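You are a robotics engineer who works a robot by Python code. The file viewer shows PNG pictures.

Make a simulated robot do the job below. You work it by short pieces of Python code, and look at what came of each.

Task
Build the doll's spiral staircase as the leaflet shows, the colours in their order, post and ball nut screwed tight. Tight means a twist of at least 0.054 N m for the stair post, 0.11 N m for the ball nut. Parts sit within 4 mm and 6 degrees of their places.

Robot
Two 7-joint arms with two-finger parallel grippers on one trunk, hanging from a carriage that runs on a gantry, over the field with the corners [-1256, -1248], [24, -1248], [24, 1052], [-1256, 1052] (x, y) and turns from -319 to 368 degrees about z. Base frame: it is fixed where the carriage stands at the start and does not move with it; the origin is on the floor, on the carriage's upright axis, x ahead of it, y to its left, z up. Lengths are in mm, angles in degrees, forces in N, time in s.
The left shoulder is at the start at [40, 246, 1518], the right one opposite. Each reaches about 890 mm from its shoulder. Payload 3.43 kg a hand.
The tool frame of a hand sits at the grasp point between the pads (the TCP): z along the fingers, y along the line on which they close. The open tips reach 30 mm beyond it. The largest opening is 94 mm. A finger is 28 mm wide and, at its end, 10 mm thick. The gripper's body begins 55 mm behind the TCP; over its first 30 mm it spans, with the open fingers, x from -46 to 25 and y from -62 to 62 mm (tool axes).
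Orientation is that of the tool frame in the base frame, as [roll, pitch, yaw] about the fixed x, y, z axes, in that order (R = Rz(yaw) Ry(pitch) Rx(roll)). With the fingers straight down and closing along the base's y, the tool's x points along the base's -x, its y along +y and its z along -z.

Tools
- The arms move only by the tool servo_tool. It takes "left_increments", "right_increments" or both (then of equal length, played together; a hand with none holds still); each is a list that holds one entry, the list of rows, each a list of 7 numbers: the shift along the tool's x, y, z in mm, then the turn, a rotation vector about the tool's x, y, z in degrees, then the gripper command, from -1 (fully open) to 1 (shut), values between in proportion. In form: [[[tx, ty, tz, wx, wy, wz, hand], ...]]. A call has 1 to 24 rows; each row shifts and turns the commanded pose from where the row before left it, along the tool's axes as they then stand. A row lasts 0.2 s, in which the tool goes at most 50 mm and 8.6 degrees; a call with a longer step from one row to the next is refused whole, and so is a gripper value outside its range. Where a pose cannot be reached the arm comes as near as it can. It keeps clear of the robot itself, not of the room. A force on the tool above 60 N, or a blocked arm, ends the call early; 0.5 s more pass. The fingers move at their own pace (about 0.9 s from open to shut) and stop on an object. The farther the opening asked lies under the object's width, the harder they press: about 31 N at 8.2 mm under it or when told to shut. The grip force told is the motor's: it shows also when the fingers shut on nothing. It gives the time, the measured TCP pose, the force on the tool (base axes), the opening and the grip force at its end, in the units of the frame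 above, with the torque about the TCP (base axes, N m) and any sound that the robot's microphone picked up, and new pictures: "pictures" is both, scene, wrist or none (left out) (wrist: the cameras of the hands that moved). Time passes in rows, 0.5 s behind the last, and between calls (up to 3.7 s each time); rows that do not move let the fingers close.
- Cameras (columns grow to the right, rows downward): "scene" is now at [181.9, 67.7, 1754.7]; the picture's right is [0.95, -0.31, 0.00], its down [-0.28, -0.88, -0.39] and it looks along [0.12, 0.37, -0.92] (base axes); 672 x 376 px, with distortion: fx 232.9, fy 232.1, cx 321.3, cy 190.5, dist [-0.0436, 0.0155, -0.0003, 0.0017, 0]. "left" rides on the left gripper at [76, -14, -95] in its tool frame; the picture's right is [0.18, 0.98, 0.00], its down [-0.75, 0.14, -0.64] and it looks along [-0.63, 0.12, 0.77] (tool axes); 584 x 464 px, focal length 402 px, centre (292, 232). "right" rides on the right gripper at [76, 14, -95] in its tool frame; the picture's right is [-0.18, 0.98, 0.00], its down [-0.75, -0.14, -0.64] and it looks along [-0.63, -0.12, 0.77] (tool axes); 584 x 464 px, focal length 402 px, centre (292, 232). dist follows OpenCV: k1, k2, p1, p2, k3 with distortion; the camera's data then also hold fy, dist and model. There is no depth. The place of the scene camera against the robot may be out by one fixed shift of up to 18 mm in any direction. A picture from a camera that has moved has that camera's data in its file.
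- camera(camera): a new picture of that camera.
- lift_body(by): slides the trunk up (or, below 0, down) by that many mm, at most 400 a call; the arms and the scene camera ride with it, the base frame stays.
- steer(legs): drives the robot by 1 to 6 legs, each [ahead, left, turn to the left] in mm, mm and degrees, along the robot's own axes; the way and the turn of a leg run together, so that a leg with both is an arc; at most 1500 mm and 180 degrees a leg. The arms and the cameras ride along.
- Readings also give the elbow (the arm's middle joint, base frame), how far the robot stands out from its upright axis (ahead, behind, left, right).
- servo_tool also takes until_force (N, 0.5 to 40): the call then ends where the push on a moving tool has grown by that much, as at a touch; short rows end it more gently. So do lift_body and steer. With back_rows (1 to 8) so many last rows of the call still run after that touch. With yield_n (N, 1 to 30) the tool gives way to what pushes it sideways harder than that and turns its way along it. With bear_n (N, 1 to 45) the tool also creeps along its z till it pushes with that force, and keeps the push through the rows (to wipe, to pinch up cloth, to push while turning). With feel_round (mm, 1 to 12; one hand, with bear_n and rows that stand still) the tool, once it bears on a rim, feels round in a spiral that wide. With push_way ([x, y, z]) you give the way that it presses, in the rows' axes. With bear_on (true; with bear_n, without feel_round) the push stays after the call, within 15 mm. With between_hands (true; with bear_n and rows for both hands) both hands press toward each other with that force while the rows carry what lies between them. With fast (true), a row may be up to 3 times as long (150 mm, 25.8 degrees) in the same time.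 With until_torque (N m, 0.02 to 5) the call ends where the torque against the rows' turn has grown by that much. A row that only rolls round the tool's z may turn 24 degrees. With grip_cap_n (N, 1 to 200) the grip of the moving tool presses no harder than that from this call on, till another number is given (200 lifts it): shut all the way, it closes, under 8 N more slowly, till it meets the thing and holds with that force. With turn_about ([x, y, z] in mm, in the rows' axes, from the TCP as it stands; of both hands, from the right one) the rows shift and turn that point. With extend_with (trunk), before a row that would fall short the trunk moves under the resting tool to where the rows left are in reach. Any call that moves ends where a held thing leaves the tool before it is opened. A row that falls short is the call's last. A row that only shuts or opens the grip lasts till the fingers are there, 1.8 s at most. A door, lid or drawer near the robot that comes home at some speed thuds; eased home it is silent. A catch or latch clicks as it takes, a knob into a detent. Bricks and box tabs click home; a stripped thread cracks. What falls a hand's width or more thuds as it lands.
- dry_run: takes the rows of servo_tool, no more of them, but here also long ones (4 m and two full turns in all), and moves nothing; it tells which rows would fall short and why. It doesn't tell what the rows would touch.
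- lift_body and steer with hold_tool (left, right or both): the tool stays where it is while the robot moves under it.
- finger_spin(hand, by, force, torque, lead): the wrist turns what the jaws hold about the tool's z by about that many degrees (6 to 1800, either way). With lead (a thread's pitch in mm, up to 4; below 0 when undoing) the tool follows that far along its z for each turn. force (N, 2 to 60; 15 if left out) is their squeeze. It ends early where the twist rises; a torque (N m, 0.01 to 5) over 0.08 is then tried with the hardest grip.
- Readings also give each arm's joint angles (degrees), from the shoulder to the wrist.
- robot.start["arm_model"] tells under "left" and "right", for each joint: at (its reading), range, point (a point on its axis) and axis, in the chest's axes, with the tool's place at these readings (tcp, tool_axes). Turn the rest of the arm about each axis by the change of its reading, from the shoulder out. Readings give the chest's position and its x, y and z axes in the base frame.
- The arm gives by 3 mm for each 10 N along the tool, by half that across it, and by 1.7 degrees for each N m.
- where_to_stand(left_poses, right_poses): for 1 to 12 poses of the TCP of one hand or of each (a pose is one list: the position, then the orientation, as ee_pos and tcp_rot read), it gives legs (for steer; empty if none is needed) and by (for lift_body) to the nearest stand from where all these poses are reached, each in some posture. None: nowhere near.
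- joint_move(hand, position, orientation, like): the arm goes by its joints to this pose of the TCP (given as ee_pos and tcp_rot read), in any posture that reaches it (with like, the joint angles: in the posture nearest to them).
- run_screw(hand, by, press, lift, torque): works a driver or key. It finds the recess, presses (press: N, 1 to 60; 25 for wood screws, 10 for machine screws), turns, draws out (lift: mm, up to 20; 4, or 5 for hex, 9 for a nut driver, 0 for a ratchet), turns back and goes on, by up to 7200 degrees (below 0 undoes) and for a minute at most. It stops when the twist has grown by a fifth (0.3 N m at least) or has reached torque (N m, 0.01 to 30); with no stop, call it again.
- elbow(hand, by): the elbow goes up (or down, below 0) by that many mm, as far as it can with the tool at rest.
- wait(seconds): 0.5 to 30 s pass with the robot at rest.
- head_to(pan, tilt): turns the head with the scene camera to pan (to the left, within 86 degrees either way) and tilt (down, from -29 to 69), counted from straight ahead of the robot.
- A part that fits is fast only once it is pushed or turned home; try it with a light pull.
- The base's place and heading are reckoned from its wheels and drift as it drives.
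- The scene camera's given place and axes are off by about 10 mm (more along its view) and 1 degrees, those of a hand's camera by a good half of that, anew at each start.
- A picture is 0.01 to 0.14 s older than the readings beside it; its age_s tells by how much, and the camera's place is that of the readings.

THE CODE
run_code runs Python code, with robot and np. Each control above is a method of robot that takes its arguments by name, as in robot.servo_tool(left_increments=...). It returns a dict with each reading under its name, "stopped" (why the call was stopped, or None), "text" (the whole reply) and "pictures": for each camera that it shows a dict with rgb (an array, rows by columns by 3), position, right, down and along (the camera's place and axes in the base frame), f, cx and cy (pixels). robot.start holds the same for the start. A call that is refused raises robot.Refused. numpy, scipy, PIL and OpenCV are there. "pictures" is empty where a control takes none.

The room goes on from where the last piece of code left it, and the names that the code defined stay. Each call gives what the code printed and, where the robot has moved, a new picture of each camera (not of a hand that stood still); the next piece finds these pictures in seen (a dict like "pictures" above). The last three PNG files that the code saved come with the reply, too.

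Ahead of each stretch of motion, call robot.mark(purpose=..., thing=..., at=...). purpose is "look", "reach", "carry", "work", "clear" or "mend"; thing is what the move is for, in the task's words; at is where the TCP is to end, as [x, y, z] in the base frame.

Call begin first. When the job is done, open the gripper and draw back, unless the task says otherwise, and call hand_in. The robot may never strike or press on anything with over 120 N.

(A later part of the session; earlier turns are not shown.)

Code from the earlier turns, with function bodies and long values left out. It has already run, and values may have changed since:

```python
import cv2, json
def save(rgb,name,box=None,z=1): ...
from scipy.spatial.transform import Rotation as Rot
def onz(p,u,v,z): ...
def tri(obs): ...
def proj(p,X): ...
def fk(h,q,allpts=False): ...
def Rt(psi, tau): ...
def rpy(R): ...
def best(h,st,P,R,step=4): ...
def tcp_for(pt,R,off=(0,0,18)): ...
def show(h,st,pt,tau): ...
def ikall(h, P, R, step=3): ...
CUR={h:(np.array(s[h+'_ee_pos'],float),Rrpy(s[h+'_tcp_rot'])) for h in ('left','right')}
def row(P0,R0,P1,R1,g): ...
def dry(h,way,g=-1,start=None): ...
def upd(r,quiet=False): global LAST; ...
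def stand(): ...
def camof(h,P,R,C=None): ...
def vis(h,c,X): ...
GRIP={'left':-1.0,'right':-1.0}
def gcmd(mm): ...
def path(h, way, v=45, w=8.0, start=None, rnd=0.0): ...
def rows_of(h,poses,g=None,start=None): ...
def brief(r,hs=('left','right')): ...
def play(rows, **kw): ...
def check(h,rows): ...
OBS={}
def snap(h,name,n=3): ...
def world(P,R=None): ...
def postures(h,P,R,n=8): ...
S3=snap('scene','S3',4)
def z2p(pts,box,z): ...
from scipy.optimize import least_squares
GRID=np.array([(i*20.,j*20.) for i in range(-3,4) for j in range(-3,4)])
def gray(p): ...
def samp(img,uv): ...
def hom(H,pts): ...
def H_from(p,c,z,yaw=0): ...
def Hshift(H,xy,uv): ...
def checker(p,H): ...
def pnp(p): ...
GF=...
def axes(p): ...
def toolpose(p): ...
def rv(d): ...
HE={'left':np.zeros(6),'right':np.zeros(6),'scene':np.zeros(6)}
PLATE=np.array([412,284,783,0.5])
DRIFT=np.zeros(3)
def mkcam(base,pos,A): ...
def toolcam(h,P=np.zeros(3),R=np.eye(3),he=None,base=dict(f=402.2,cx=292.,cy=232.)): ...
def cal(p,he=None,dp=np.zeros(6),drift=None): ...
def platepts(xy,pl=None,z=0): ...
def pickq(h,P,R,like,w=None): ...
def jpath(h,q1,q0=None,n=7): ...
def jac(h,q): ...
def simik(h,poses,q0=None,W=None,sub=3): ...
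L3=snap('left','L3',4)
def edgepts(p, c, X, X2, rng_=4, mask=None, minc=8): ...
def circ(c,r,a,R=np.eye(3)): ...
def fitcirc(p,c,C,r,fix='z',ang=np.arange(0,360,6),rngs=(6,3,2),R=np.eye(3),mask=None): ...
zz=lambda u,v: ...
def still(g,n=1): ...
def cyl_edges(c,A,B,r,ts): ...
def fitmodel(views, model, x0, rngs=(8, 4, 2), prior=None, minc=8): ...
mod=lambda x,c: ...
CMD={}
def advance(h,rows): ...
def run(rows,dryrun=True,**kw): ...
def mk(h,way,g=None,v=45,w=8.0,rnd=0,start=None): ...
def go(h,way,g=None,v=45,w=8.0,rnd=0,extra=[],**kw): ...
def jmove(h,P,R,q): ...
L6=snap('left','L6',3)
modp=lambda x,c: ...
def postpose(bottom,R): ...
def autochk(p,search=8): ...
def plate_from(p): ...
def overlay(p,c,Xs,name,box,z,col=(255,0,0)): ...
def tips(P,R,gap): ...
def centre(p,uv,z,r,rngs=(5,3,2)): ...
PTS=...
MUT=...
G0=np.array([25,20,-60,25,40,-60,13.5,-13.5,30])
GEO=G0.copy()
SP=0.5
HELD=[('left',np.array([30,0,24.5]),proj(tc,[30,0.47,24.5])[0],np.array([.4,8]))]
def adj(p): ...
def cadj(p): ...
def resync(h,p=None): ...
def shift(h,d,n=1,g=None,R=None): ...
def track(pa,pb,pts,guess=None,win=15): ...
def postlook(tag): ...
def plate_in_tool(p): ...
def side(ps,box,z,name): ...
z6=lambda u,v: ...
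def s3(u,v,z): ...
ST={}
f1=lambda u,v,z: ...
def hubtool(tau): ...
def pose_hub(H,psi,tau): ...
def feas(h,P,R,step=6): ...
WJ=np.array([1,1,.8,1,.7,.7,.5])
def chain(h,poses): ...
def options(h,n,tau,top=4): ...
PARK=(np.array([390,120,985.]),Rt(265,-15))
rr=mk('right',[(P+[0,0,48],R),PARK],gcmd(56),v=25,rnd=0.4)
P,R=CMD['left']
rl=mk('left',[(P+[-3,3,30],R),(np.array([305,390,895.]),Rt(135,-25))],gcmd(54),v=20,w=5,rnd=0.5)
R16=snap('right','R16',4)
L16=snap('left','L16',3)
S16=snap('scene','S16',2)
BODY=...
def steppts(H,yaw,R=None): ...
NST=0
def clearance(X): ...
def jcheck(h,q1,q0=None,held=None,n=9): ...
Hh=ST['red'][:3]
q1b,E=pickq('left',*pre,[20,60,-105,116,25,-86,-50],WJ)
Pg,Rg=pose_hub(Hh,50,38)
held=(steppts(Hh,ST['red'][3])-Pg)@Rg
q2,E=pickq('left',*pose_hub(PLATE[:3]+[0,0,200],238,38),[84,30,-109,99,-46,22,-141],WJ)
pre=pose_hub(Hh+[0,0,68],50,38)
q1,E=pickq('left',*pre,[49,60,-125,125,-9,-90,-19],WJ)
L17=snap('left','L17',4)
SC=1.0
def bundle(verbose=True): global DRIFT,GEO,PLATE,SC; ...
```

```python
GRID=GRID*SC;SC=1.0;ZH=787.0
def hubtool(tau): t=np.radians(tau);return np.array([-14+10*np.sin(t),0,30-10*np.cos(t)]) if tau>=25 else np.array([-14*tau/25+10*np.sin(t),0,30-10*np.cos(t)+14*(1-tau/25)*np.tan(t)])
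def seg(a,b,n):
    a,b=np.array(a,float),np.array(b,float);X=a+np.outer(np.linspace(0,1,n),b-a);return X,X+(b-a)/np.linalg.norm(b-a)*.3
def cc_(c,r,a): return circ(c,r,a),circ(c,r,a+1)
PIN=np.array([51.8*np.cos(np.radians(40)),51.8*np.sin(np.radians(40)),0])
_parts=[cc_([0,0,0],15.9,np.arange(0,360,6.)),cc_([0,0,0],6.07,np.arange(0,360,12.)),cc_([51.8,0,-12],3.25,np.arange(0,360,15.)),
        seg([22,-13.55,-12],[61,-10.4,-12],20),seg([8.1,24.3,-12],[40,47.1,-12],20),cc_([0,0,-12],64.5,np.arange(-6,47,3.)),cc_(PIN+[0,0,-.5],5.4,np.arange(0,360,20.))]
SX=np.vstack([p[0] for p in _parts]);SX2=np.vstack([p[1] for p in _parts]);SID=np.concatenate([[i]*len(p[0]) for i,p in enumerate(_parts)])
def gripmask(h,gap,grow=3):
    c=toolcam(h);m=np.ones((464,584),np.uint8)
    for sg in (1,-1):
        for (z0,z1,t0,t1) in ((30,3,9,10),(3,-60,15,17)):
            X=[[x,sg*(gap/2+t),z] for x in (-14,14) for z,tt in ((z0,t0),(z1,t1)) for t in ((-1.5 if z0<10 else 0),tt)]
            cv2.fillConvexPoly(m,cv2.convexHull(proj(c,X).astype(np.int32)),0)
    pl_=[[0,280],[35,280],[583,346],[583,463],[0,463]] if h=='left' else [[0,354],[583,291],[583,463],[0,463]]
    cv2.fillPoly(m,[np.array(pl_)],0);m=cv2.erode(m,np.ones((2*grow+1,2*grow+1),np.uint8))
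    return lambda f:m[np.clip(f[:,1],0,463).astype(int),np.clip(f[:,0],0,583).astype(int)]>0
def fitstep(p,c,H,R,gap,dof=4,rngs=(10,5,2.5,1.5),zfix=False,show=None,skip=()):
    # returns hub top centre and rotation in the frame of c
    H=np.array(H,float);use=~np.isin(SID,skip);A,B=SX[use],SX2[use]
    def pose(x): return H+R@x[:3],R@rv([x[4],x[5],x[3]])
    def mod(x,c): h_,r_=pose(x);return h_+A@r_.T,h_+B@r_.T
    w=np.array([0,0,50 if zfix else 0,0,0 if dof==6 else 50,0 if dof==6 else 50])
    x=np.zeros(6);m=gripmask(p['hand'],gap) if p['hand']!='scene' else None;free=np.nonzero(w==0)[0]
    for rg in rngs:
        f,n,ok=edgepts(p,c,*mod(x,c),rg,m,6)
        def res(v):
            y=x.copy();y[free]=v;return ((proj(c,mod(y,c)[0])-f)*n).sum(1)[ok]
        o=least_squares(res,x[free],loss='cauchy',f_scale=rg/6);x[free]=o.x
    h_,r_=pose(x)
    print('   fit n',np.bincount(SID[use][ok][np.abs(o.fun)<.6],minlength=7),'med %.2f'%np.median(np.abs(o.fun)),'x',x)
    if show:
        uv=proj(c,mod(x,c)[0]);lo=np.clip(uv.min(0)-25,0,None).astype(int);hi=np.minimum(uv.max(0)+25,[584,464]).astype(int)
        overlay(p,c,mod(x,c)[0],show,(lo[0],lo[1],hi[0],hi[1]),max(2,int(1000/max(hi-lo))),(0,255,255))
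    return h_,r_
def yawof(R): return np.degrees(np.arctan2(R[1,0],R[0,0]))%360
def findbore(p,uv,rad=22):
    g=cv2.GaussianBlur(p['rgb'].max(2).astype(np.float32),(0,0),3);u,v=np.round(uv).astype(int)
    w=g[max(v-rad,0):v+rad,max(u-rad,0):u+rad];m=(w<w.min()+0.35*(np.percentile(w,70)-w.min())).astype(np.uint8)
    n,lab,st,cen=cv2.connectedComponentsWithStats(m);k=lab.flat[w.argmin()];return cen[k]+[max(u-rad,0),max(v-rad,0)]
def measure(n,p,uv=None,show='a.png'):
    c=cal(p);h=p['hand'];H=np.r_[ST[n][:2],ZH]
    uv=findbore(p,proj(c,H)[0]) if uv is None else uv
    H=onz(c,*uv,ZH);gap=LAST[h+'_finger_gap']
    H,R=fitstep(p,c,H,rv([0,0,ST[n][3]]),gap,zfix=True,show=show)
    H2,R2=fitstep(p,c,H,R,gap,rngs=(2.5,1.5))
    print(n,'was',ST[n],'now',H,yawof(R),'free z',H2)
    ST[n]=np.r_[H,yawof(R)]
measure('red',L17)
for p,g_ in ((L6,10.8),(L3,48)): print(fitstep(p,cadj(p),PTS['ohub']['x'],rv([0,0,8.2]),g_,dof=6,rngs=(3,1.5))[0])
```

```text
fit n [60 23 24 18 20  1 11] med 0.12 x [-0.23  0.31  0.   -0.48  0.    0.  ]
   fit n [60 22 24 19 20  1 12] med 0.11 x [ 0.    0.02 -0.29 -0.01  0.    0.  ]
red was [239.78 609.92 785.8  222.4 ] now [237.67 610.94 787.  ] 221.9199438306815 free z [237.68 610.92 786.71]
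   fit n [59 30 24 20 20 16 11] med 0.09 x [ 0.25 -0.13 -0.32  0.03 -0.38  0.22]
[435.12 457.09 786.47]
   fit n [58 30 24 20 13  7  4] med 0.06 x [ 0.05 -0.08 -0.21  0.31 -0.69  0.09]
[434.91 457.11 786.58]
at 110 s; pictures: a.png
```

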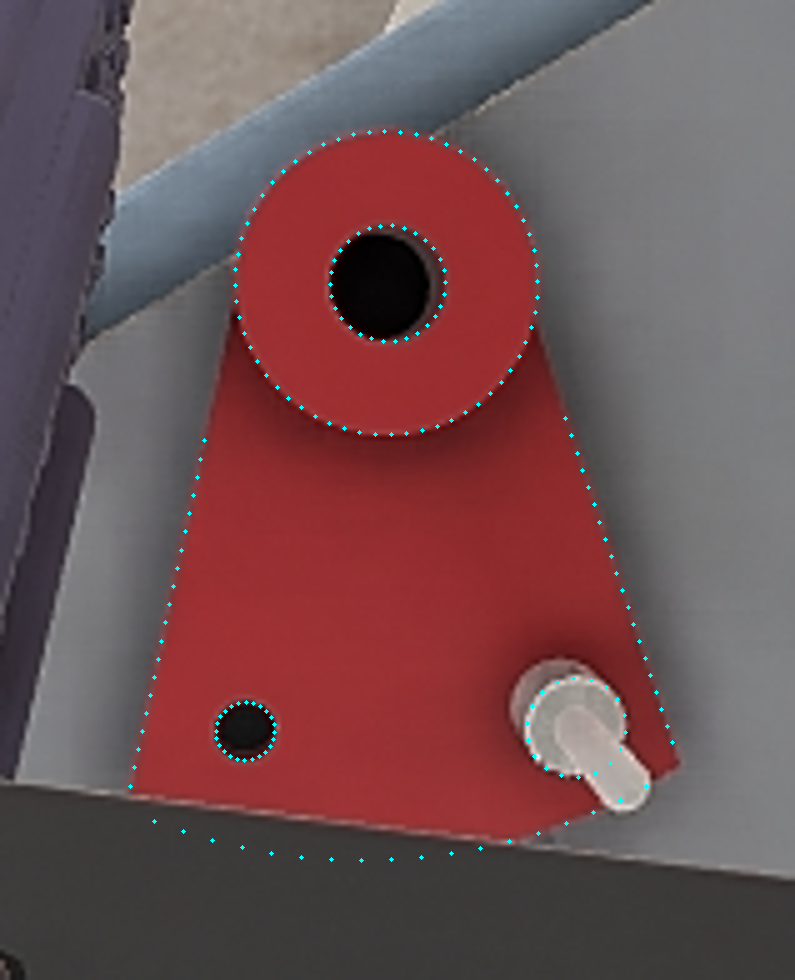

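```python
ZH=786.8
def aim(h,p,P,R):
    # target given in the frame of picture p's readings, turned into the commanded frame (half trust)
    Pm,Rm=toolpose(p);return P+0.5*(CMD[h][0]-Pm),R
def inhand(h,p,H,R,dof=4,show=None,**kw):
    return fitstep(p,toolcam(h,base=p),H,R,LAST[h+'_finger_gap'],dof=dof,show=show,**kw)
def grasp(h,n,p,psi,tau,gap=46):
    global HIN
    P,R=aim(h,p,*pose_hub(np.r_[ST[n][:2],ZH],psi,tau))
    mid=(P+[0,0,14],R)
    run({h:mk(h,[mid],gcmd(gap),v=22)+mk(h,[(P,R)],gcmd(gap),v=8,start=mid)})
    q=snap(h,n+'_g0',3);Pm,Rm=toolpose(q)
    H,Rs=inhand(h,q,Rm.T@(np.r_[ST[n][:2],ZH]-Pm),Rm.T@rv([0,0,ST[n][3]]),show='a.png')
    e=Rt(0,tau)@(H-hubtool(tau));print('hub off (ahead, side, up)',e)
    assert abs(e[0])<2.5 and abs(e[1])<3 and -2.5<e[2]<1.8
    run({h:still(1,1)},grip_cap_n=200)
    q=snap(h,n+'_g1',3);H,Rs=inhand(h,q,H*[1,0,1],Rs,show='b.png');HIN=(H,Rs)
    print('held: hub',H,'off',Rt(0,tau)@(H-hubtool(tau)),'yaw',yawof(toolpose(q)[1]@Rs))
grasp('left','red',L17,50,38)
```

```text
t 111.6 stopped: None chest [17.5, 268.3, 1367.5]
  left [230.7, 604.8, 809.2] [179.8, -38.0, 50.1] F [0.2, -0.2, 0.3] T [0.02, 0.03, 0.01] gap 45.9 0.0 q [47.7, 53.8, -126.8, 116.6, -14.9, -86.4, -9.3] el [203.0, 773.5, 1203.2]
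  > left joints allow a turn about the tool's z of: [210.0, -260.0]
  err left [-2.57 -0.51  0.01] [-0.1  -0.12 -0.02]
   fit n [57 25  0 12  2  0  0] med 0.11 x [ 0.42 -0.45 -1.43 -0.23  0.    0.  ]
hub off (ahead, side, up) [ 0.75 -0.31 -1.36]
t 112.7 stopped: None chest [17.5, 268.4, 1367.5]
  left [230.8, 604.9, 809.3] [179.8, -38.0, 50.1] F [-0.5, 0.6, 0.3] T [0.0, 0.02, 0.03] gap 30.7 30.4 q [47.7, 53.9, -126.7, 116.6, -14.9, -86.4, -9.3] el [203.0, 773.5, 1203.2]
  > left_mean force: [0.0, -0.21, 0.0]
  > right_mean force: [0.13, 0.08, 0.07]
  > left joints allow a turn about the tool's z of: [210.0, -260.0]
  err left [-2.47 -0.41  0.11] [-0.1  -0.12 -0.02]
   fit n [0 1 0 0 0 0 0] med 0.00 x [  9.56 -14.06 138.87  77.46   0.     0.  ]
held: hub [ 71.6  -14.88 -90.37] off [ -6.66  14.88 137.55] yaw 299.1489893608788
at 113 s; pictures: scene, left, a.png, b.png
```

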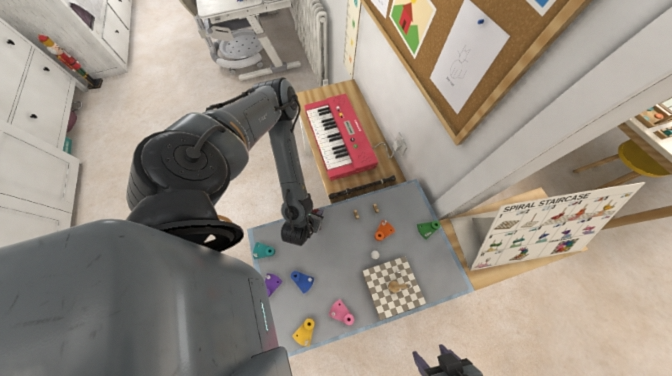

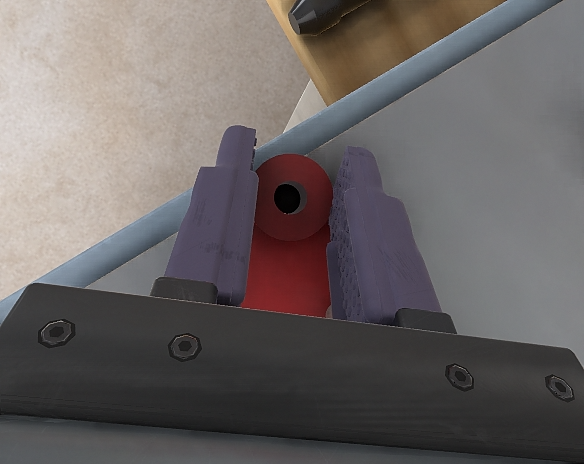

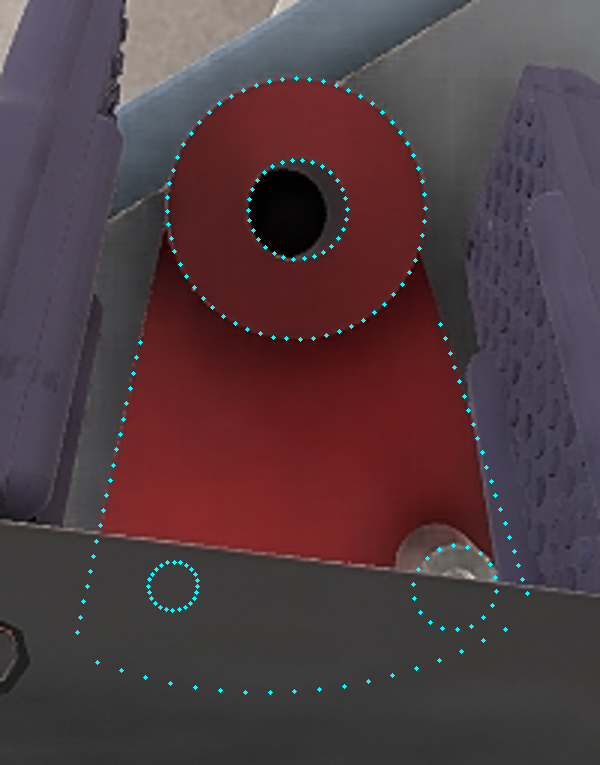

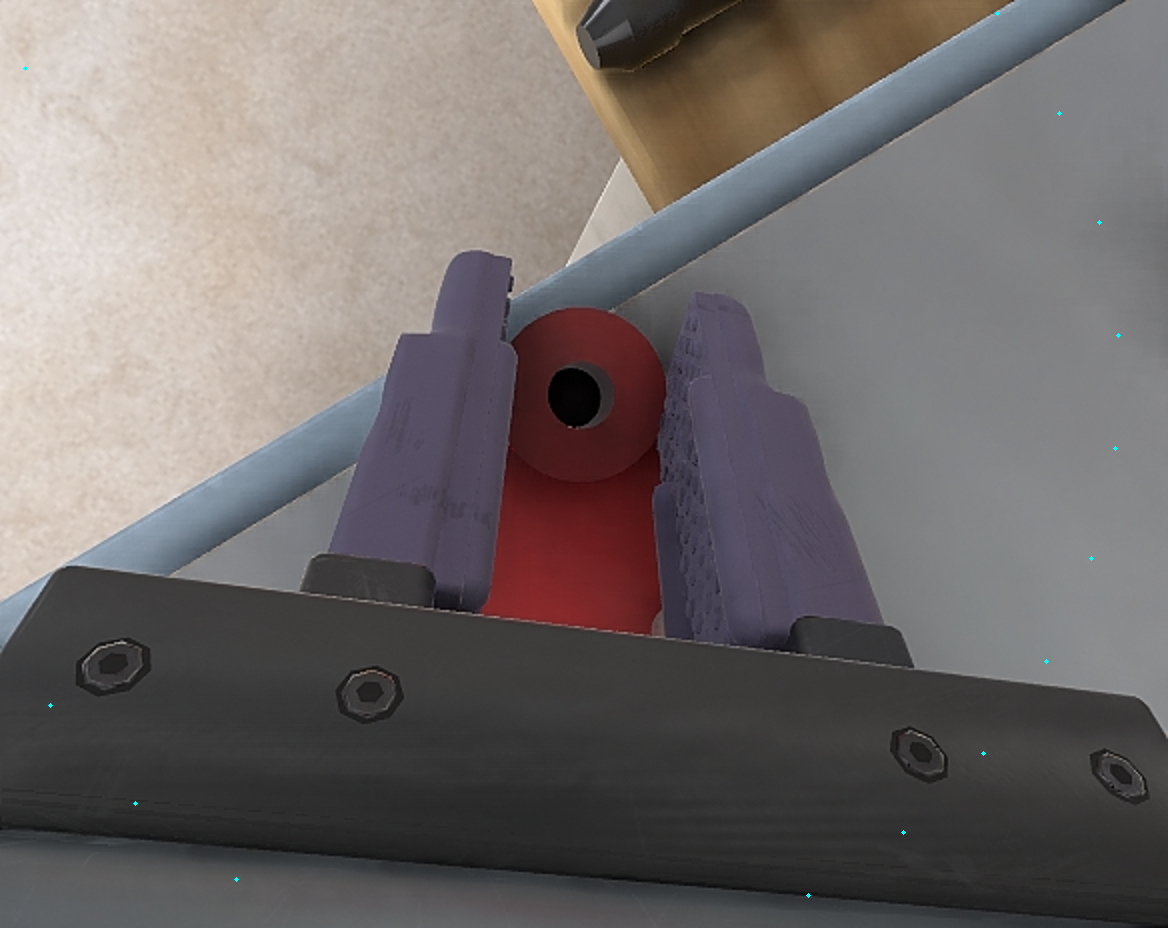

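```python
def fitstep(p,c,H,R,gap,dof=4,rngs=(10,5,2.5,1.5),zfix=False,show=None,skip=(),sig=(3,3,3,5,3,3)):
    H=np.array(H,float);use=~np.isin(SID,skip);A,B=SX[use],SX2[use];sig=np.array(sig,float)
    def pose(x): return H+R@x[:3],R@rv([x[4],x[5],x[3]])
    def mod(x,c): h_,r_=pose(x);return h_+A@r_.T,h_+B@r_.T
    w=np.array([0,0,50 if zfix else 0,0,0 if dof==6 else 50,0 if dof==6 else 50])
    x=np.zeros(6);m=gripmask(p['hand'],gap) if p['hand']!='scene' else None;free=np.nonzero(w==0)[0]
    for rg in rngs:
        f,n,ok=edgepts(p,c,*mod(x,c),rg,m,5)
        def res(v):
            y=x.copy();y[free]=v;e=((proj(c,mod(y,c)[0])-f)*n).sum(1)[ok];s_=rg/6
            return np.r_[np.sign(e)*s_*np.sqrt(np.log1p((e/s_)**2)),0.5*v/sig[free]]
        o=least_squares(res,x[free]);x[free]=o.x
    h_,r_=pose(x);e=((proj(c,mod(x,c)[0])-f)*n).sum(1)[ok]
    print('   fit n',np.bincount(SID[use][ok][np.abs(e)<.6],minlength=7),'med %.2f'%np.median(np.abs(e)),'x',x)
    if show:
        uv=proj(c,mod(x,c)[0]);lo=np.clip(uv.min(0)-25,0,None).astype(int);hi=np.minimum(uv.max(0)+25,[584,464]).astype(int)
        overlay(p,c,mod(x,c)[0],show,(lo[0],lo[1],hi[0],hi[1]),max(2,int(900/max(hi-lo))),(0,255,255))
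    return h_,r_
q=OBS['red_g0'];Pm,Rm=toolpose(q)
H,Rs=fitstep(q,toolcam('left'),Rm.T@(np.r_[ST['red'][:2],ZH]-Pm),Rm.T@rv([0,0,ST['red'][3]]),45.9,rngs=(5,2.5,1.5),sig=(2,2,1,.3,1,1))
HIN=inhand('left',OBS['red_g1'],H,Rs,rngs=(2.5,1.5),sig=(1,1,.2,.3,1,1),show='a.png');print(H,HIN[0])
side([OBS['red_g0'],OBS['red_g1']],(300,285,350,325),12,'b.png')
# base pin direction
obs=[]
for nme,uv in (('R2',z2p([879,698],(190,30),7)),('R1',z2p([787,335],(180,0),6)),('R4',z2p([614,930],(200,80),6))):
    obs.append((pnp(OBS[nme]),*uv))
v=tri(obs)[0];print(v,np.degrees(np.arctan2(v[1],v[0])),np.hypot(*v[:2]))
def pose_step(H,yaw,hin=None):
    Hi,Ri=hin or HIN;R=rv([0,0,yaw])@Ri.T;return np.array(H,float)-R@Hi,R
y0=ST['red'][3];y1=PLATE[3]+50
way=[pose_step([237,610,830],y0),pose_step([290,560,910],y0-35),pose_step([390,400,980],y0-120),pose_step(PLATE[:3]+[0,0,200],y1),pose_step(PLATE[:3]+[0,0,187],y1)]
print(dry('left',way+[pose_step(PLATE[:3]+[0,0,29],y1)],1,CMD['left'])['text'])
poses=path('left',way,start=CMD['left'],rnd=.6);print(len(poses))
for (P,R),a in list(zip(poses,simik('left',poses)))[::2]: print(np.round(P),np.round(a[0]),round(a[2],1))
```

```text
fit n [57 25  0 12  3  0  0] med 0.11 x [ 0.43 -0.47 -1.29 -0.16  0.    0.  ]
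   fit n [36 26  0  0  0  0  0] med 0.11 x [-0.07 -0.23  0.09  0.    0.    0.  ]
[-8.01  0.28 23.54] [-7.88  0.06 23.52]
[33.58 39.71 10.92] 49.78487441312803 52.00130747785627
left hand would fall short: row 3, 4, 5, 6 (row 3: joint 3, 5 at its end (1 is at the shoulder); short by 177.0 mm and 77.0 degrees; another posture of the arm reaches the last pose; with extend_with the robot looks for a place from which the rows are in reach)
23
[234. 602. 849.] [  49.   59. -124.  124.  -17.  -89.  -13.] 0.0
[254. 583. 890.] [  67.   55. -138.  131.  -30.  -88.   -5.] 0.0
[277. 562. 925.] [  79.   44. -145.  136.  -55.  -85.   16.] 0.0
[297. 536. 944.] [  82.   31. -146.  139.  -78.  -84.   35.] 15.7
[317. 508. 957.] [  84.   21. -146.  142.  -78.  -84.   30.] 51.1
[336. 480. 970.] [  81.   13. -146.  142.  -78.  -88.   23.] 96.3
[356. 453. 983.] [  82.    0. -146.  142.  -78.  -86.   22.] 141.7
[375. 425. 996.] [  72.    0. -146.  142.  -78.  -94.    3.] 217.0
[ 391.  393. 1004.] [  72.  -10. -146.  142.  -78.  -91.    0.] 260.4
[ 400.  357. 1006.] [  63.  -10. -146.  142.  -78.  -92.  -17.] 329.5
[ 410.  321. 1007.] [  54.  -10. -146.  142.  -78.  -90.  -36.] 404.0
[418. 290. 995.] [  47.  -10. -146.  142.  -78.  -87.  -52.] 469.2
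at 113 s; pictures: scene, a.png, b.png
```

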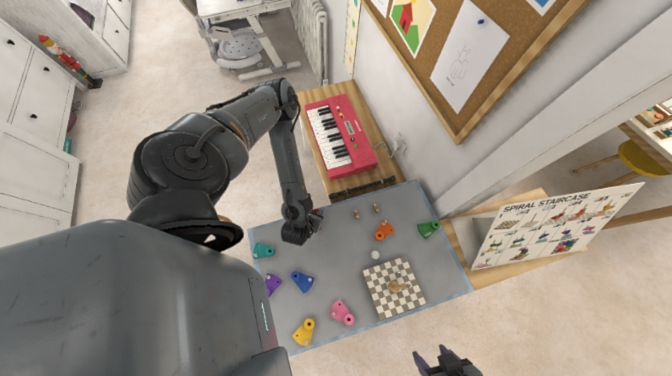

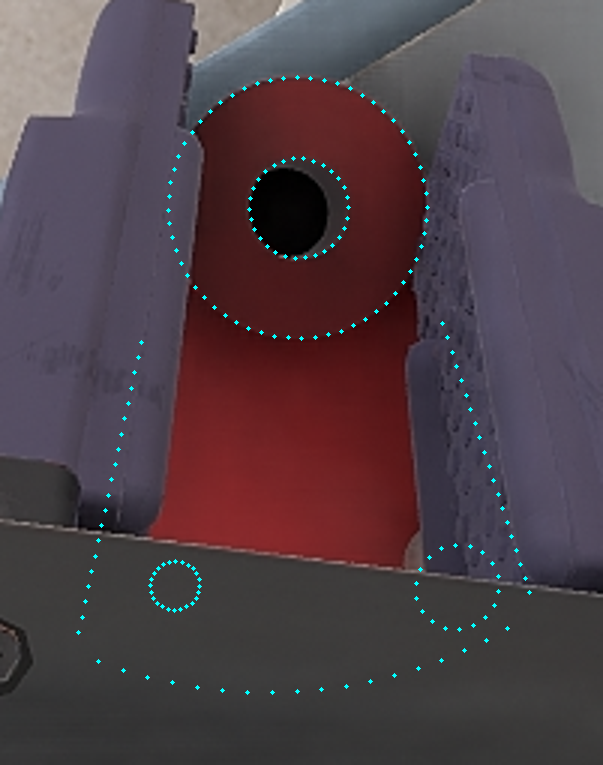

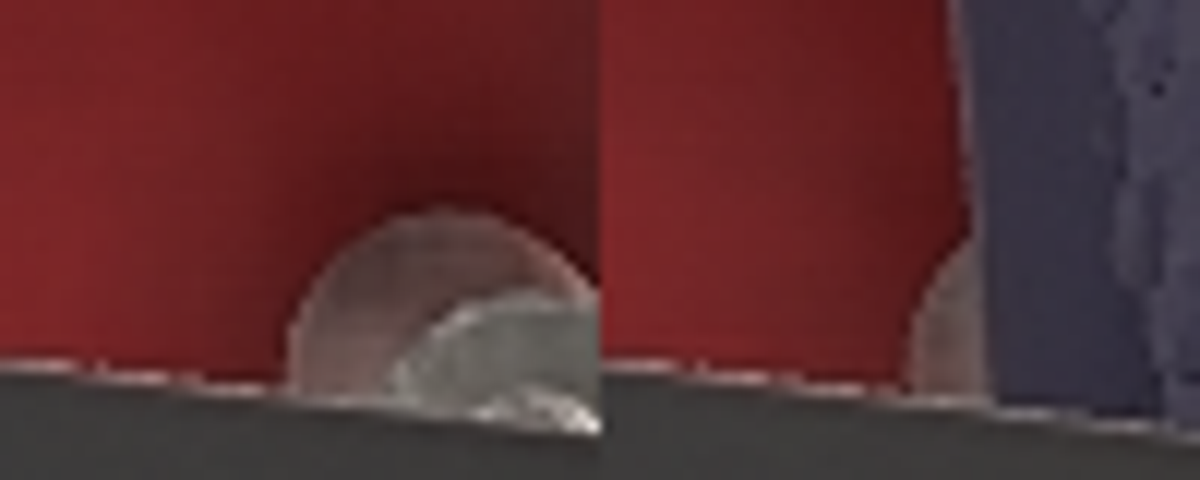

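```python
from scipy.interpolate import PchipInterpolator
def jcurve(h,P1,R1,q1,vias,tv,q0=None,start=None,n=40,tr=(0.08,0.9)):
    # orientation from the straight joint path, position through the given points at times tv
    P0,R0=start or CMD[h];q0=np.array(LAST[h+'_joint angles']) if q0 is None else np.array(q0)
    f=PchipInterpolator([0,*tv,1],np.array([P0,*vias,P1],float));way=[]
    Ra=world(*fk(h,q0))[1];Rb=world(*fk(h,q1))[1]
    ea=Rot.from_matrix(Ra.T@R0).as_rotvec();eb=Rot.from_matrix(Rb.T@R1).as_rotvec()
    for t in np.linspace(0,1,n+1)[1:]:
        u=np.clip((t-tr[0])/(tr[1]-tr[0]),0,1)
        way.append((f(t),world(*fk(h,q0+(q1-q0)*u))[1]@Rot.from_rotvec(ea*(1-u)+eb*u).as_matrix()))
    return way
def wcheck(h,way,held=None,v=45,w=8,every=2,tail=[],start=None):
    poses=path(h,way,v,w,start=start or CMD[h]);sim=simik(h,poses)
    for i,((P,R),a) in enumerate(zip(poses,sim)):
        if (len(poses)-1-i)%every: continue
        X=P+(BODY if held is None else np.vstack([BODY,held]))@R.T
        print('  ',np.round(P),'tilt %.0f'%np.degrees(np.arccos(-R[2,2])),'post,stair,pins,wall',np.round(clearance(X)),np.round(a[0]),round(a[2]))
    if len(poses)+len(tail)>24: poses=poses[::-2][::-1]
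    print(len(sim),dry(h,poses+tail,GRIP[h],CMD[h])['text'])
def heldpts(): return HIN[0]+steppts([0,0,0],0)@HIN[1].T
tcL=toolcam('left')
for nme in ('red_g0','red_g1'):
    p=OBS[nme];row_=p['rgb'][313:316,315:332,1].mean(0);d=np.diff(row_);k=d[:13].argmax();print((d[k-1:k+2]*np.arange(k-1,k+2)).sum()/d[k-1:k+2].sum())
print(proj(tcL,H+Rs@(PIN-[0,0,12])),proj(tcL,HIN[0]+HIN[1]@(PIN-[0,0,12])),proj(tcL,HIN[0]+HIN[1]@rv([0,0,1])@(PIN-[0,0,12])))
P1,R1=pose_step(PLATE[:3]+[0,0,188],y1);q2,E=pickq('left',P1,R1,[84,30,-109,99,-46,22,-141],WJ)
P0=CMD['left'][0]
way=jcurve('left',P1,R1,q2,[P0+[0,0,45],[320,490,935],P1+[-8,40,12],P1+[0,2,10]],[.1,.45,.82,.93])
wcheck('left',way,heldpts(),tail=[pose_step(PLATE[:3]+[0,0,29],y1)])
```

```text
7.8321342925659465
9.522727272727272
[[336.48 315.79]] [[336.05 315.54]] [[338.05 314.61]]
   [234. 604. 862.] tilt 34 post,stair,pins,wall [289. 236.   3. 436.] [  57.   61. -130.  128.  -23.  -84.  -13.] 0
   [245. 591. 882.] tilt 28 post,stair,pins,wall [279. 243.  21. 430.] [  71.   64. -145.  133.   -6.  -74.  -37.] 2
   [265. 566. 899.] tilt 23 post,stair,pins,wall [251. 218.  36. 399.] [  75.   65. -139.  135.  -21.  -65.  -43.] 0
   [288. 535. 913.] tilt 20 post,stair,pins,wall [220. 183.  50. 365.] [  81.   63. -136.  135.  -31.  -55.  -47.] 0
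   [310. 505. 927.] tilt 18 post,stair,pins,wall [196. 156.  64. 337.] [  85.   60. -134.  134.  -35.  -44.  -55.] 0
   [329. 477. 943.] tilt 18 post,stair,pins,wall [167. 142.  80. 318.] [  89.   57. -132.  133.  -36.  -33.  -66.] 0
   [349. 447. 961.] tilt 20 post,stair,pins,wall [138. 132.  98. 304.] [  92.   54. -130.  130.  -37.  -22.  -76.] 0
   [369. 415. 979.] tilt 22 post,stair,pins,wall [109. 122. 117. 283.] [  95.   49. -127.  126.  -37.  -11.  -87.] 0
   [388. 383. 995.] tilt 26 post,stair,pins,wall [ 75. 125. 134. 258.] [  96.   44. -125.  121.  -37.   -1.  -98.] 0
   [ 403.  351. 1006.] tilt 30 post,stair,pins,wall [ 50. 135. 146. 237.] [  97.   38. -124.  114.  -35.   10. -110.] 0
   [ 412.  322. 1008.] tilt 34 post,stair,pins,wall [ 24. 138. 149. 268.] [  96.   33. -124.  107.  -33.   19. -123.] 0
   [418. 290. 996.] tilt 38 post,stair,pins,wall [  5. 128. 139. 299.] [  94.   26. -125.  100.  -31.   26. -133.] 0
24 every row is in reach
at 113 s; pictures: scene
```

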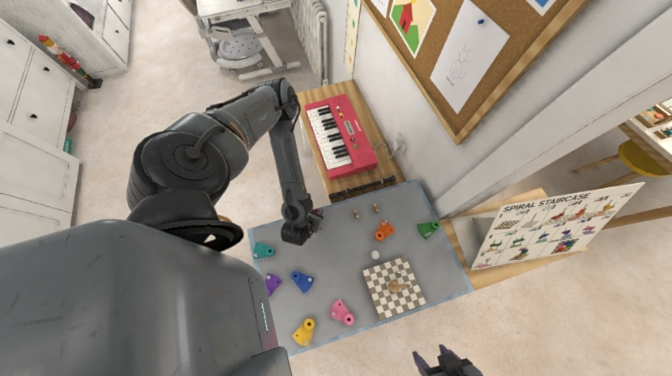

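```python
HIN=(HIN[0],HIN[1]@rv([0,0,1.0]))
P1,R1=pose_step(PLATE[:3]+[0,0,187],y1)
way=jcurve('left',P1,R1,q2,[P0+[0,0,45],[320,490,935],P1+[-8,40,14],P1+[0,2,10]],[.1,.45,.82,.93])
robot.mark(purpose='carry',thing='red step',at=pose_step(PLATE[:3]+[0,0,29],y1)[0].tolist())
go('left',way)
def over(h,tag,box=None,refit=True):
    global HIN
    p=snap(h,tag,5);print('chk',autochk(p),plate_from(p))
    if refit: HIN=inhand(h,p,*HIN,rngs=(2.5,1.5),sig=(1,1,.2,1,1,1),skip=(1,))
    o,A=plate_in_tool(p);Hi,Ri=HIN
    print('hub top in plate',A.T@(Hi-o),'step rpy',rpy(A.T@Ri))
    t=toolcam(h);an=np.arange(0,360,20)
    u=proj(t,Hi)[0].astype(int)
    overlay(p,t,np.vstack([o+circ([0,0,165.5],3,an)@A.T,Hi+circ([0,0,-17],6.2,an)@Ri.T]),'a.png',(u[0]-30,u[1]-30,u[0]+30,u[1]+30),14,(0,255,255))
    return p
Lo=over('left','red_o1');Ro=snap('right','red_r1',3)
```

```text
t 118.5 stopped: None chest [17.4, 268.6, 1367.6]
  left [416.7, 290.6, 996.9] [179.7, -38.1, -122.0] F [0.3, 0.6, 0.4] T [-0.03, 0.0, 0.03] gap 30.7 30.4 q [85.2, 29.3, -111.2, 98.5, -44.3, 23.3, -140.8] el [364.2, 657.0, 1330.5]
  > left joints allow a turn about the tool's z of: [50.0, -330.0]
  err left [-1.43  0.24  1.56] [-0.03  0.1   0.05]
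chk (8, np.float64(0.09991468840980618)) (array([413.88, 282.51, 784.17]), array([-1.01, -0.68,  0.92]), np.float64(0.1))
   fit n [37  0  0  0  0  0  0] med 0.08 x [ 0.08 -0.03  0.06  0.03  0.    0.  ]
hub top in plate [  0.54  -2.01 188.52] step rpy [ 1.24 -0.23 49.78]
at 119 s; pictures: scene, left, a.png
```

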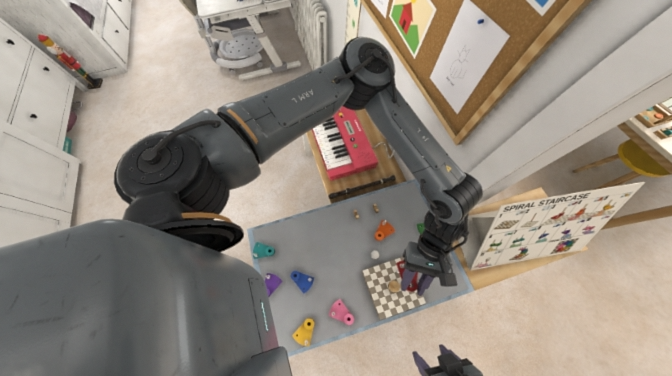

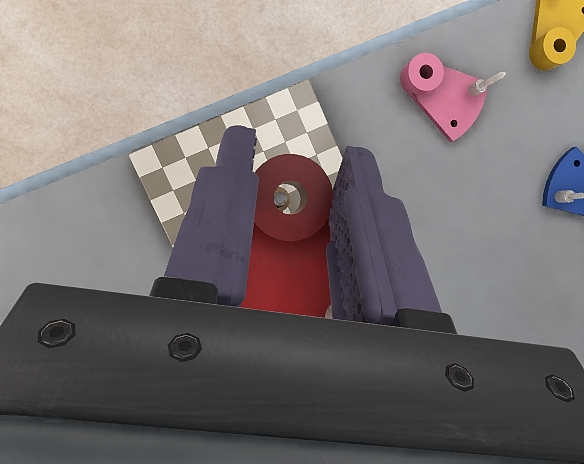

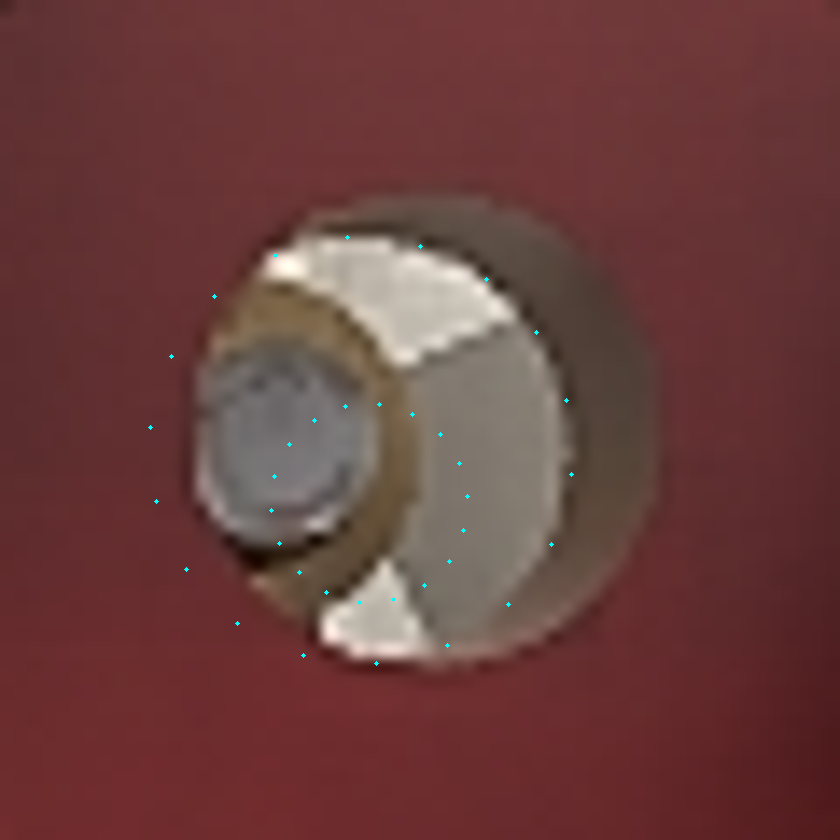

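```python
def plate_xy(p):
    # plate x, y, yaw with the camera's attitude as read
    ids,uv=p['chk'];c=cal(p)
    o=least_squares(lambda x:(proj(c,platepts(GRID[ids],np.array([x[0],x[1],PLATE[2],x[2]])))-uv).ravel(),PLATE[[0,1,3]]);return o.x
def studoff(h,p,uv=None,show='a.png'):
    Hi,Ri=HIN;t=toolcam(h);P,R=toolpose(p);hz=(P+R@Hi)[2]-PLATE[2]
    c=mkcam(p,Ri.T@(t['position']-Hi),Ri.T@axes(t))     # camera in the step's frame
    zs=165.5-hz;zp=150.3-hz
    def inside(z,r):
        def m(f):
            X=np.array([onz(c,*u,z) for u in f]);return np.hypot(X[:,0],X[:,1])<r
        return m
    mt,mb=inside(0,5.5),inside(-17,5.5);mask=lambda f:mt(f)&mb(f)
    an=np.arange(0,360,8.)
    def mod(x,c):
        A=cc_([x[0],x[1],zs-.5],3,an);B=cc_([x[0],x[1],zp],5.75,an);return np.vstack([A[0],B[0]]),np.vstack([A[1],B[1]])
    if uv is None:
        rgb=cv2.GaussianBlur(p['rgb'].astype(np.float32),(0,0),.7);wood=(rgb[...,1]-rgb[...,2])/(rgb[...,1]+10);bs=None
        for dx in np.arange(-4,4.1,.25):
            for dy in np.arange(-4,4.1,.25):
                sc=0
                for z,r,w in ((zs,2.4,-1),(zp,4.9,1),(zp,6.6,-1)):
                    X=circ([dx,dy,z],r,an[::2]);o=c['position'];ok=np.ones(len(X),bool)
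                    for zz_ in (0,-17): Y=o+(X-o)*(zz_-o[2])/(z-o[2]);ok&=np.hypot(Y[:,0],Y[:,1])<5.6
                    if ok.any(): sc+=w*(np.clip(samp(wood,proj(c,X[ok])),0.05,.3)-.175).sum()
                if bs is None or sc>bs[0]: bs=(sc,dx,dy)
        x0=bs[1:]
    else: x0=onz(c,*uv,zs)[:2]
    x,n,e=fitmodel([(p,c,mask)],mod,x0,rngs=(2,1.2),prior=lambda y:(y-x0)*.3,minc=5)
    d=R@Ri@[x[0],x[1],0]
    print('hub top at',round(hz,1),'stud in step',x0,x,n,e,'-> move by',d,'post at',P+R@(Hi+Ri@[x[0],x[1],zs]),'step rpy',rpy(R@Ri))
    u=proj(c,[0,0,0])[0].astype(int)
    overlay(p,c,np.vstack([mod(x,c)[0][::2],circ([0,0,-17],6.1,an[::2]),circ([0,0,0],6.1,an[::2])]),show,(u[0]-30,u[1]-30,u[0]+30,u[1]+30),12,(0,255,255))
    return d*[1,1,0]
d=studoff('left',Lo);print(plate_xy(Lo))
print(autochk(Ro),plate_xy(Ro))
save(Ro['rgb'],'b.png',(180,100,420,330),4)
```

```text
hub top at 187.7 stud in step (np.float64(0.0), np.float64(-1.5)) [ 0.01 -1.87] [41] 0.11 -> move by [ 1.45 -1.18 -0.  ] post at [413.58 282.6  950.46] step rpy [ 0.07  0.1  50.7 ]
[414.05 282.49   0.81]
(29, np.float64(0.05549325572377457)) [413.38 283.79   0.67]
at 119 s; pictures: a.png, b.png
```

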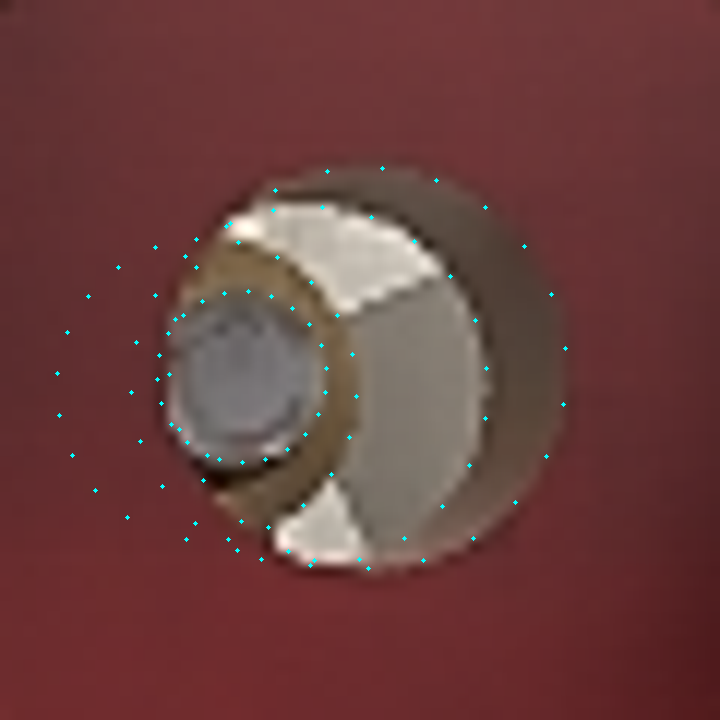

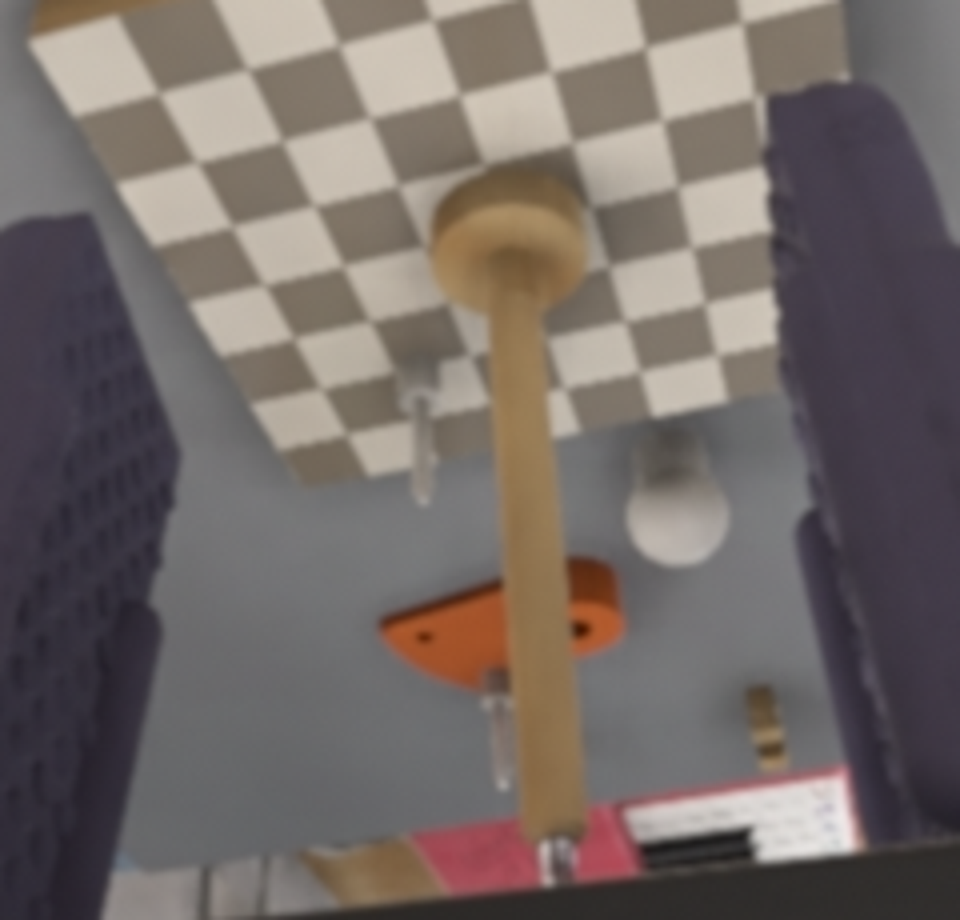

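```python
run({'left':shift('left',d+[0,0,-4])+shift('left',[0,0,-13.5],3)})
Lo=snap('left','red_o2',5);d=studoff('left',Lo)
```

```text
t 119.7 stopped: None chest [17.4, 268.4, 1367.5]
  left [418.3, 289.5, 978.3] [179.5, -38.1, -121.7] F [0.7, 0.7, -0.1] T [0.04, 0.0, 0.0] gap 30.7 30.4 q [83.5, 28.1, -112.1, 96.0, -43.4, 23.1, -142.2] el [365.4, 651.0, 1320.2]
  > left joints allow a turn about the tool's z of: [50.0, -330.0]
  err left [-1.28  0.32  0.46] [0.05 0.24 0.22]
hub top at 170.1 stud in step (np.float64(-1.0), np.float64(0.5)) [-0.71  0.06] [10] 0.04 -> move by [-0.5  -0.51  0.  ] post at [413.21 281.41 950.46] step rpy [ 0.19  0.06 50.86]
at 120 s; pictures: scene, left, a.png
```

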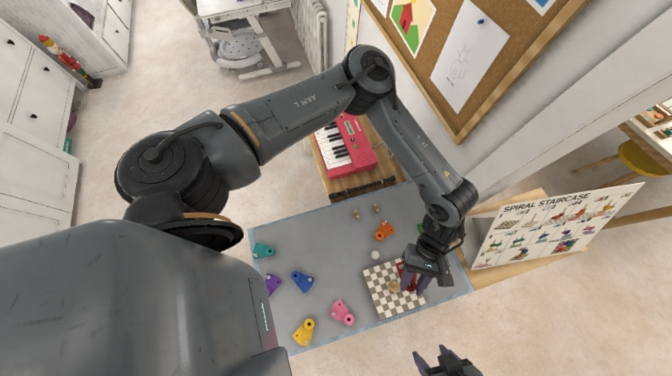

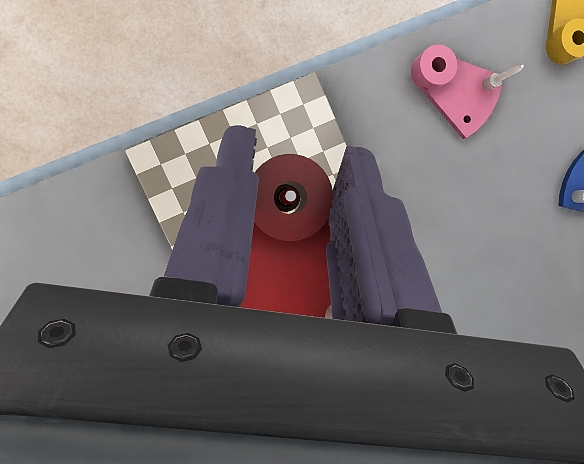

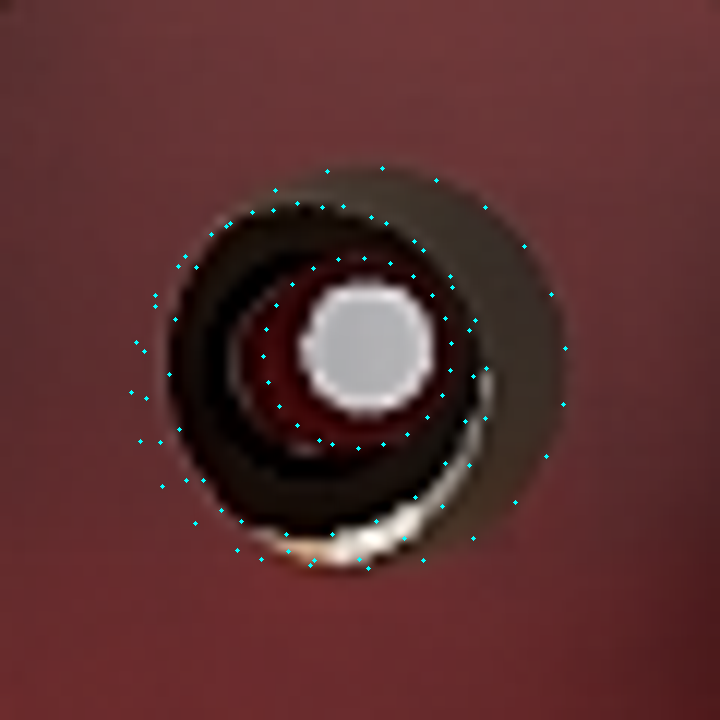

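```python
def studoff(h,p,uv=None,show='a.png',rad=4):
    Hi,Ri=HIN;t=toolcam(h);P,R=toolpose(p);hz=(P+R@Hi)[2]-PLATE[2]
    c=mkcam(p,Ri.T@(t['position']-Hi),Ri.T@axes(t));o=c['position']
    zs=165.5-hz;zp=150.3-hz;an=np.arange(0,360,8.);u_=circ([0,0,0],1,an)
    def seen_(X,r=5.65):
        ok=np.ones(len(X),bool)
        for zz_ in (0,-17):
            Y=o+(X-o)*((zz_-o[2])/(X[:,2]-o[2]))[:,None];ok&=(np.hypot(Y[:,0],Y[:,1])<r)|(X[:,2]>zz_)
        return ok
    rings=((zs,2.1,1.0),(zs-1,3.0,.7),(zp,5.8,1.0))
    img=cv2.GaussianBlur(p['rgb'].astype(np.float32),(0,0),.6)
    def score(dx,dy):
        sc=0
        for z,r,w in rings:
            C=np.array([dx,dy,z]);ok=seen_(C+u_*r)
            g=np.linalg.norm(samp(img,proj(c,C+u_*(r+.3)))-samp(img,proj(c,C+u_*(r-.3))),axis=1)
            sc+=w*((np.sqrt(g)-3)*ok).sum()
        return sc
    x=np.zeros(2) if uv is None else onz(c,*uv,zs)[:2]
    for rg,stp in (((rad if uv is None else .75),.25),(.3,.05)):
        cand=[x+[a,b] for a in np.arange(-rg,rg+.01,stp) for b in np.arange(-rg,rg+.01,stp)];sc=[score(*k) for k in cand];x=cand[int(np.argmax(sc))]
    d=R@Ri@[x[0],x[1],0]
    print('hub top at',round(hz,1),'stud in step',x,'score',round(max(sc)),'-> move by',d,'post at',P+R@(Hi+Ri@[x[0],x[1],zs]),'step rpy',rpy(R@Ri))
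    u=proj(c,[0,0,0])[0].astype(int)
    overlay(p,c,np.vstack([circ([*x,z],r,an[::3]) for z,r,w in rings]),show,(u[0]-25,u[1]-25,u[0]+25,u[1]+25),10,(0,255,255))
    return d*[1,1,0]
def hubz(h): return (CUR[h][0]+CUR[h][1]@HIN[0])[2]-PLATE[2]
def guarded(h,rows,f):
    zoff=CMD[h][0][2]-CUR[h][0][2]
    r=run({h:rows},until_force=f)
    if r['stopped']: P,R=CMD[h];CMD[h]=(np.r_[P[:2],CUR[h][0][2]+0.5*zoff],R)
    print('hub top at',hubz(h));return r
d=studoff('left',Lo);assert np.linalg.norm(d)<1.3
r=guarded('left',shift('left',d+[0,0,-1])+shift('left',[0,0,-9],9),3)
Lo=snap('left','red_o3',5);d=studoff('left',Lo,show='b.png')
```

```text
hub top at 170.1 stud in step [-0.8  0.1] score 651 -> move by [-0.58 -0.56  0.  ] post at [413.13 281.37 950.46] step rpy [ 0.19  0.06 50.86]
t 122.2 stopped: None chest [17.3, 268.5, 1367.6]
  left [418.1, 289.1, 967.1] [179.9, -38.0, -122.1] F [-1.2, 0.5, 1.5] T [-0.03, 0.06, -0.03] gap 30.7 30.2 q [82.5, 27.6, -112.6, 94.9, -42.7, 22.7, -143.1] el [364.2, 646.8, 1314.2]
  > left joints allow a turn about the tool's z of: [50.0, -330.0]
  err left [-0.9   0.48 -0.74] [-0.03 -0.08  0.07]
hub top at 158.81510503671802
hub top at 158.7 stud in step [-0.2  0.3] score 720 -> move by [-0.36  0.04 -0.  ] post at [413.89 281.87 950.46] step rpy [-0.04 -0.07 50.71]
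at 122 s; pictures: scene, left, a.png, b.png
```

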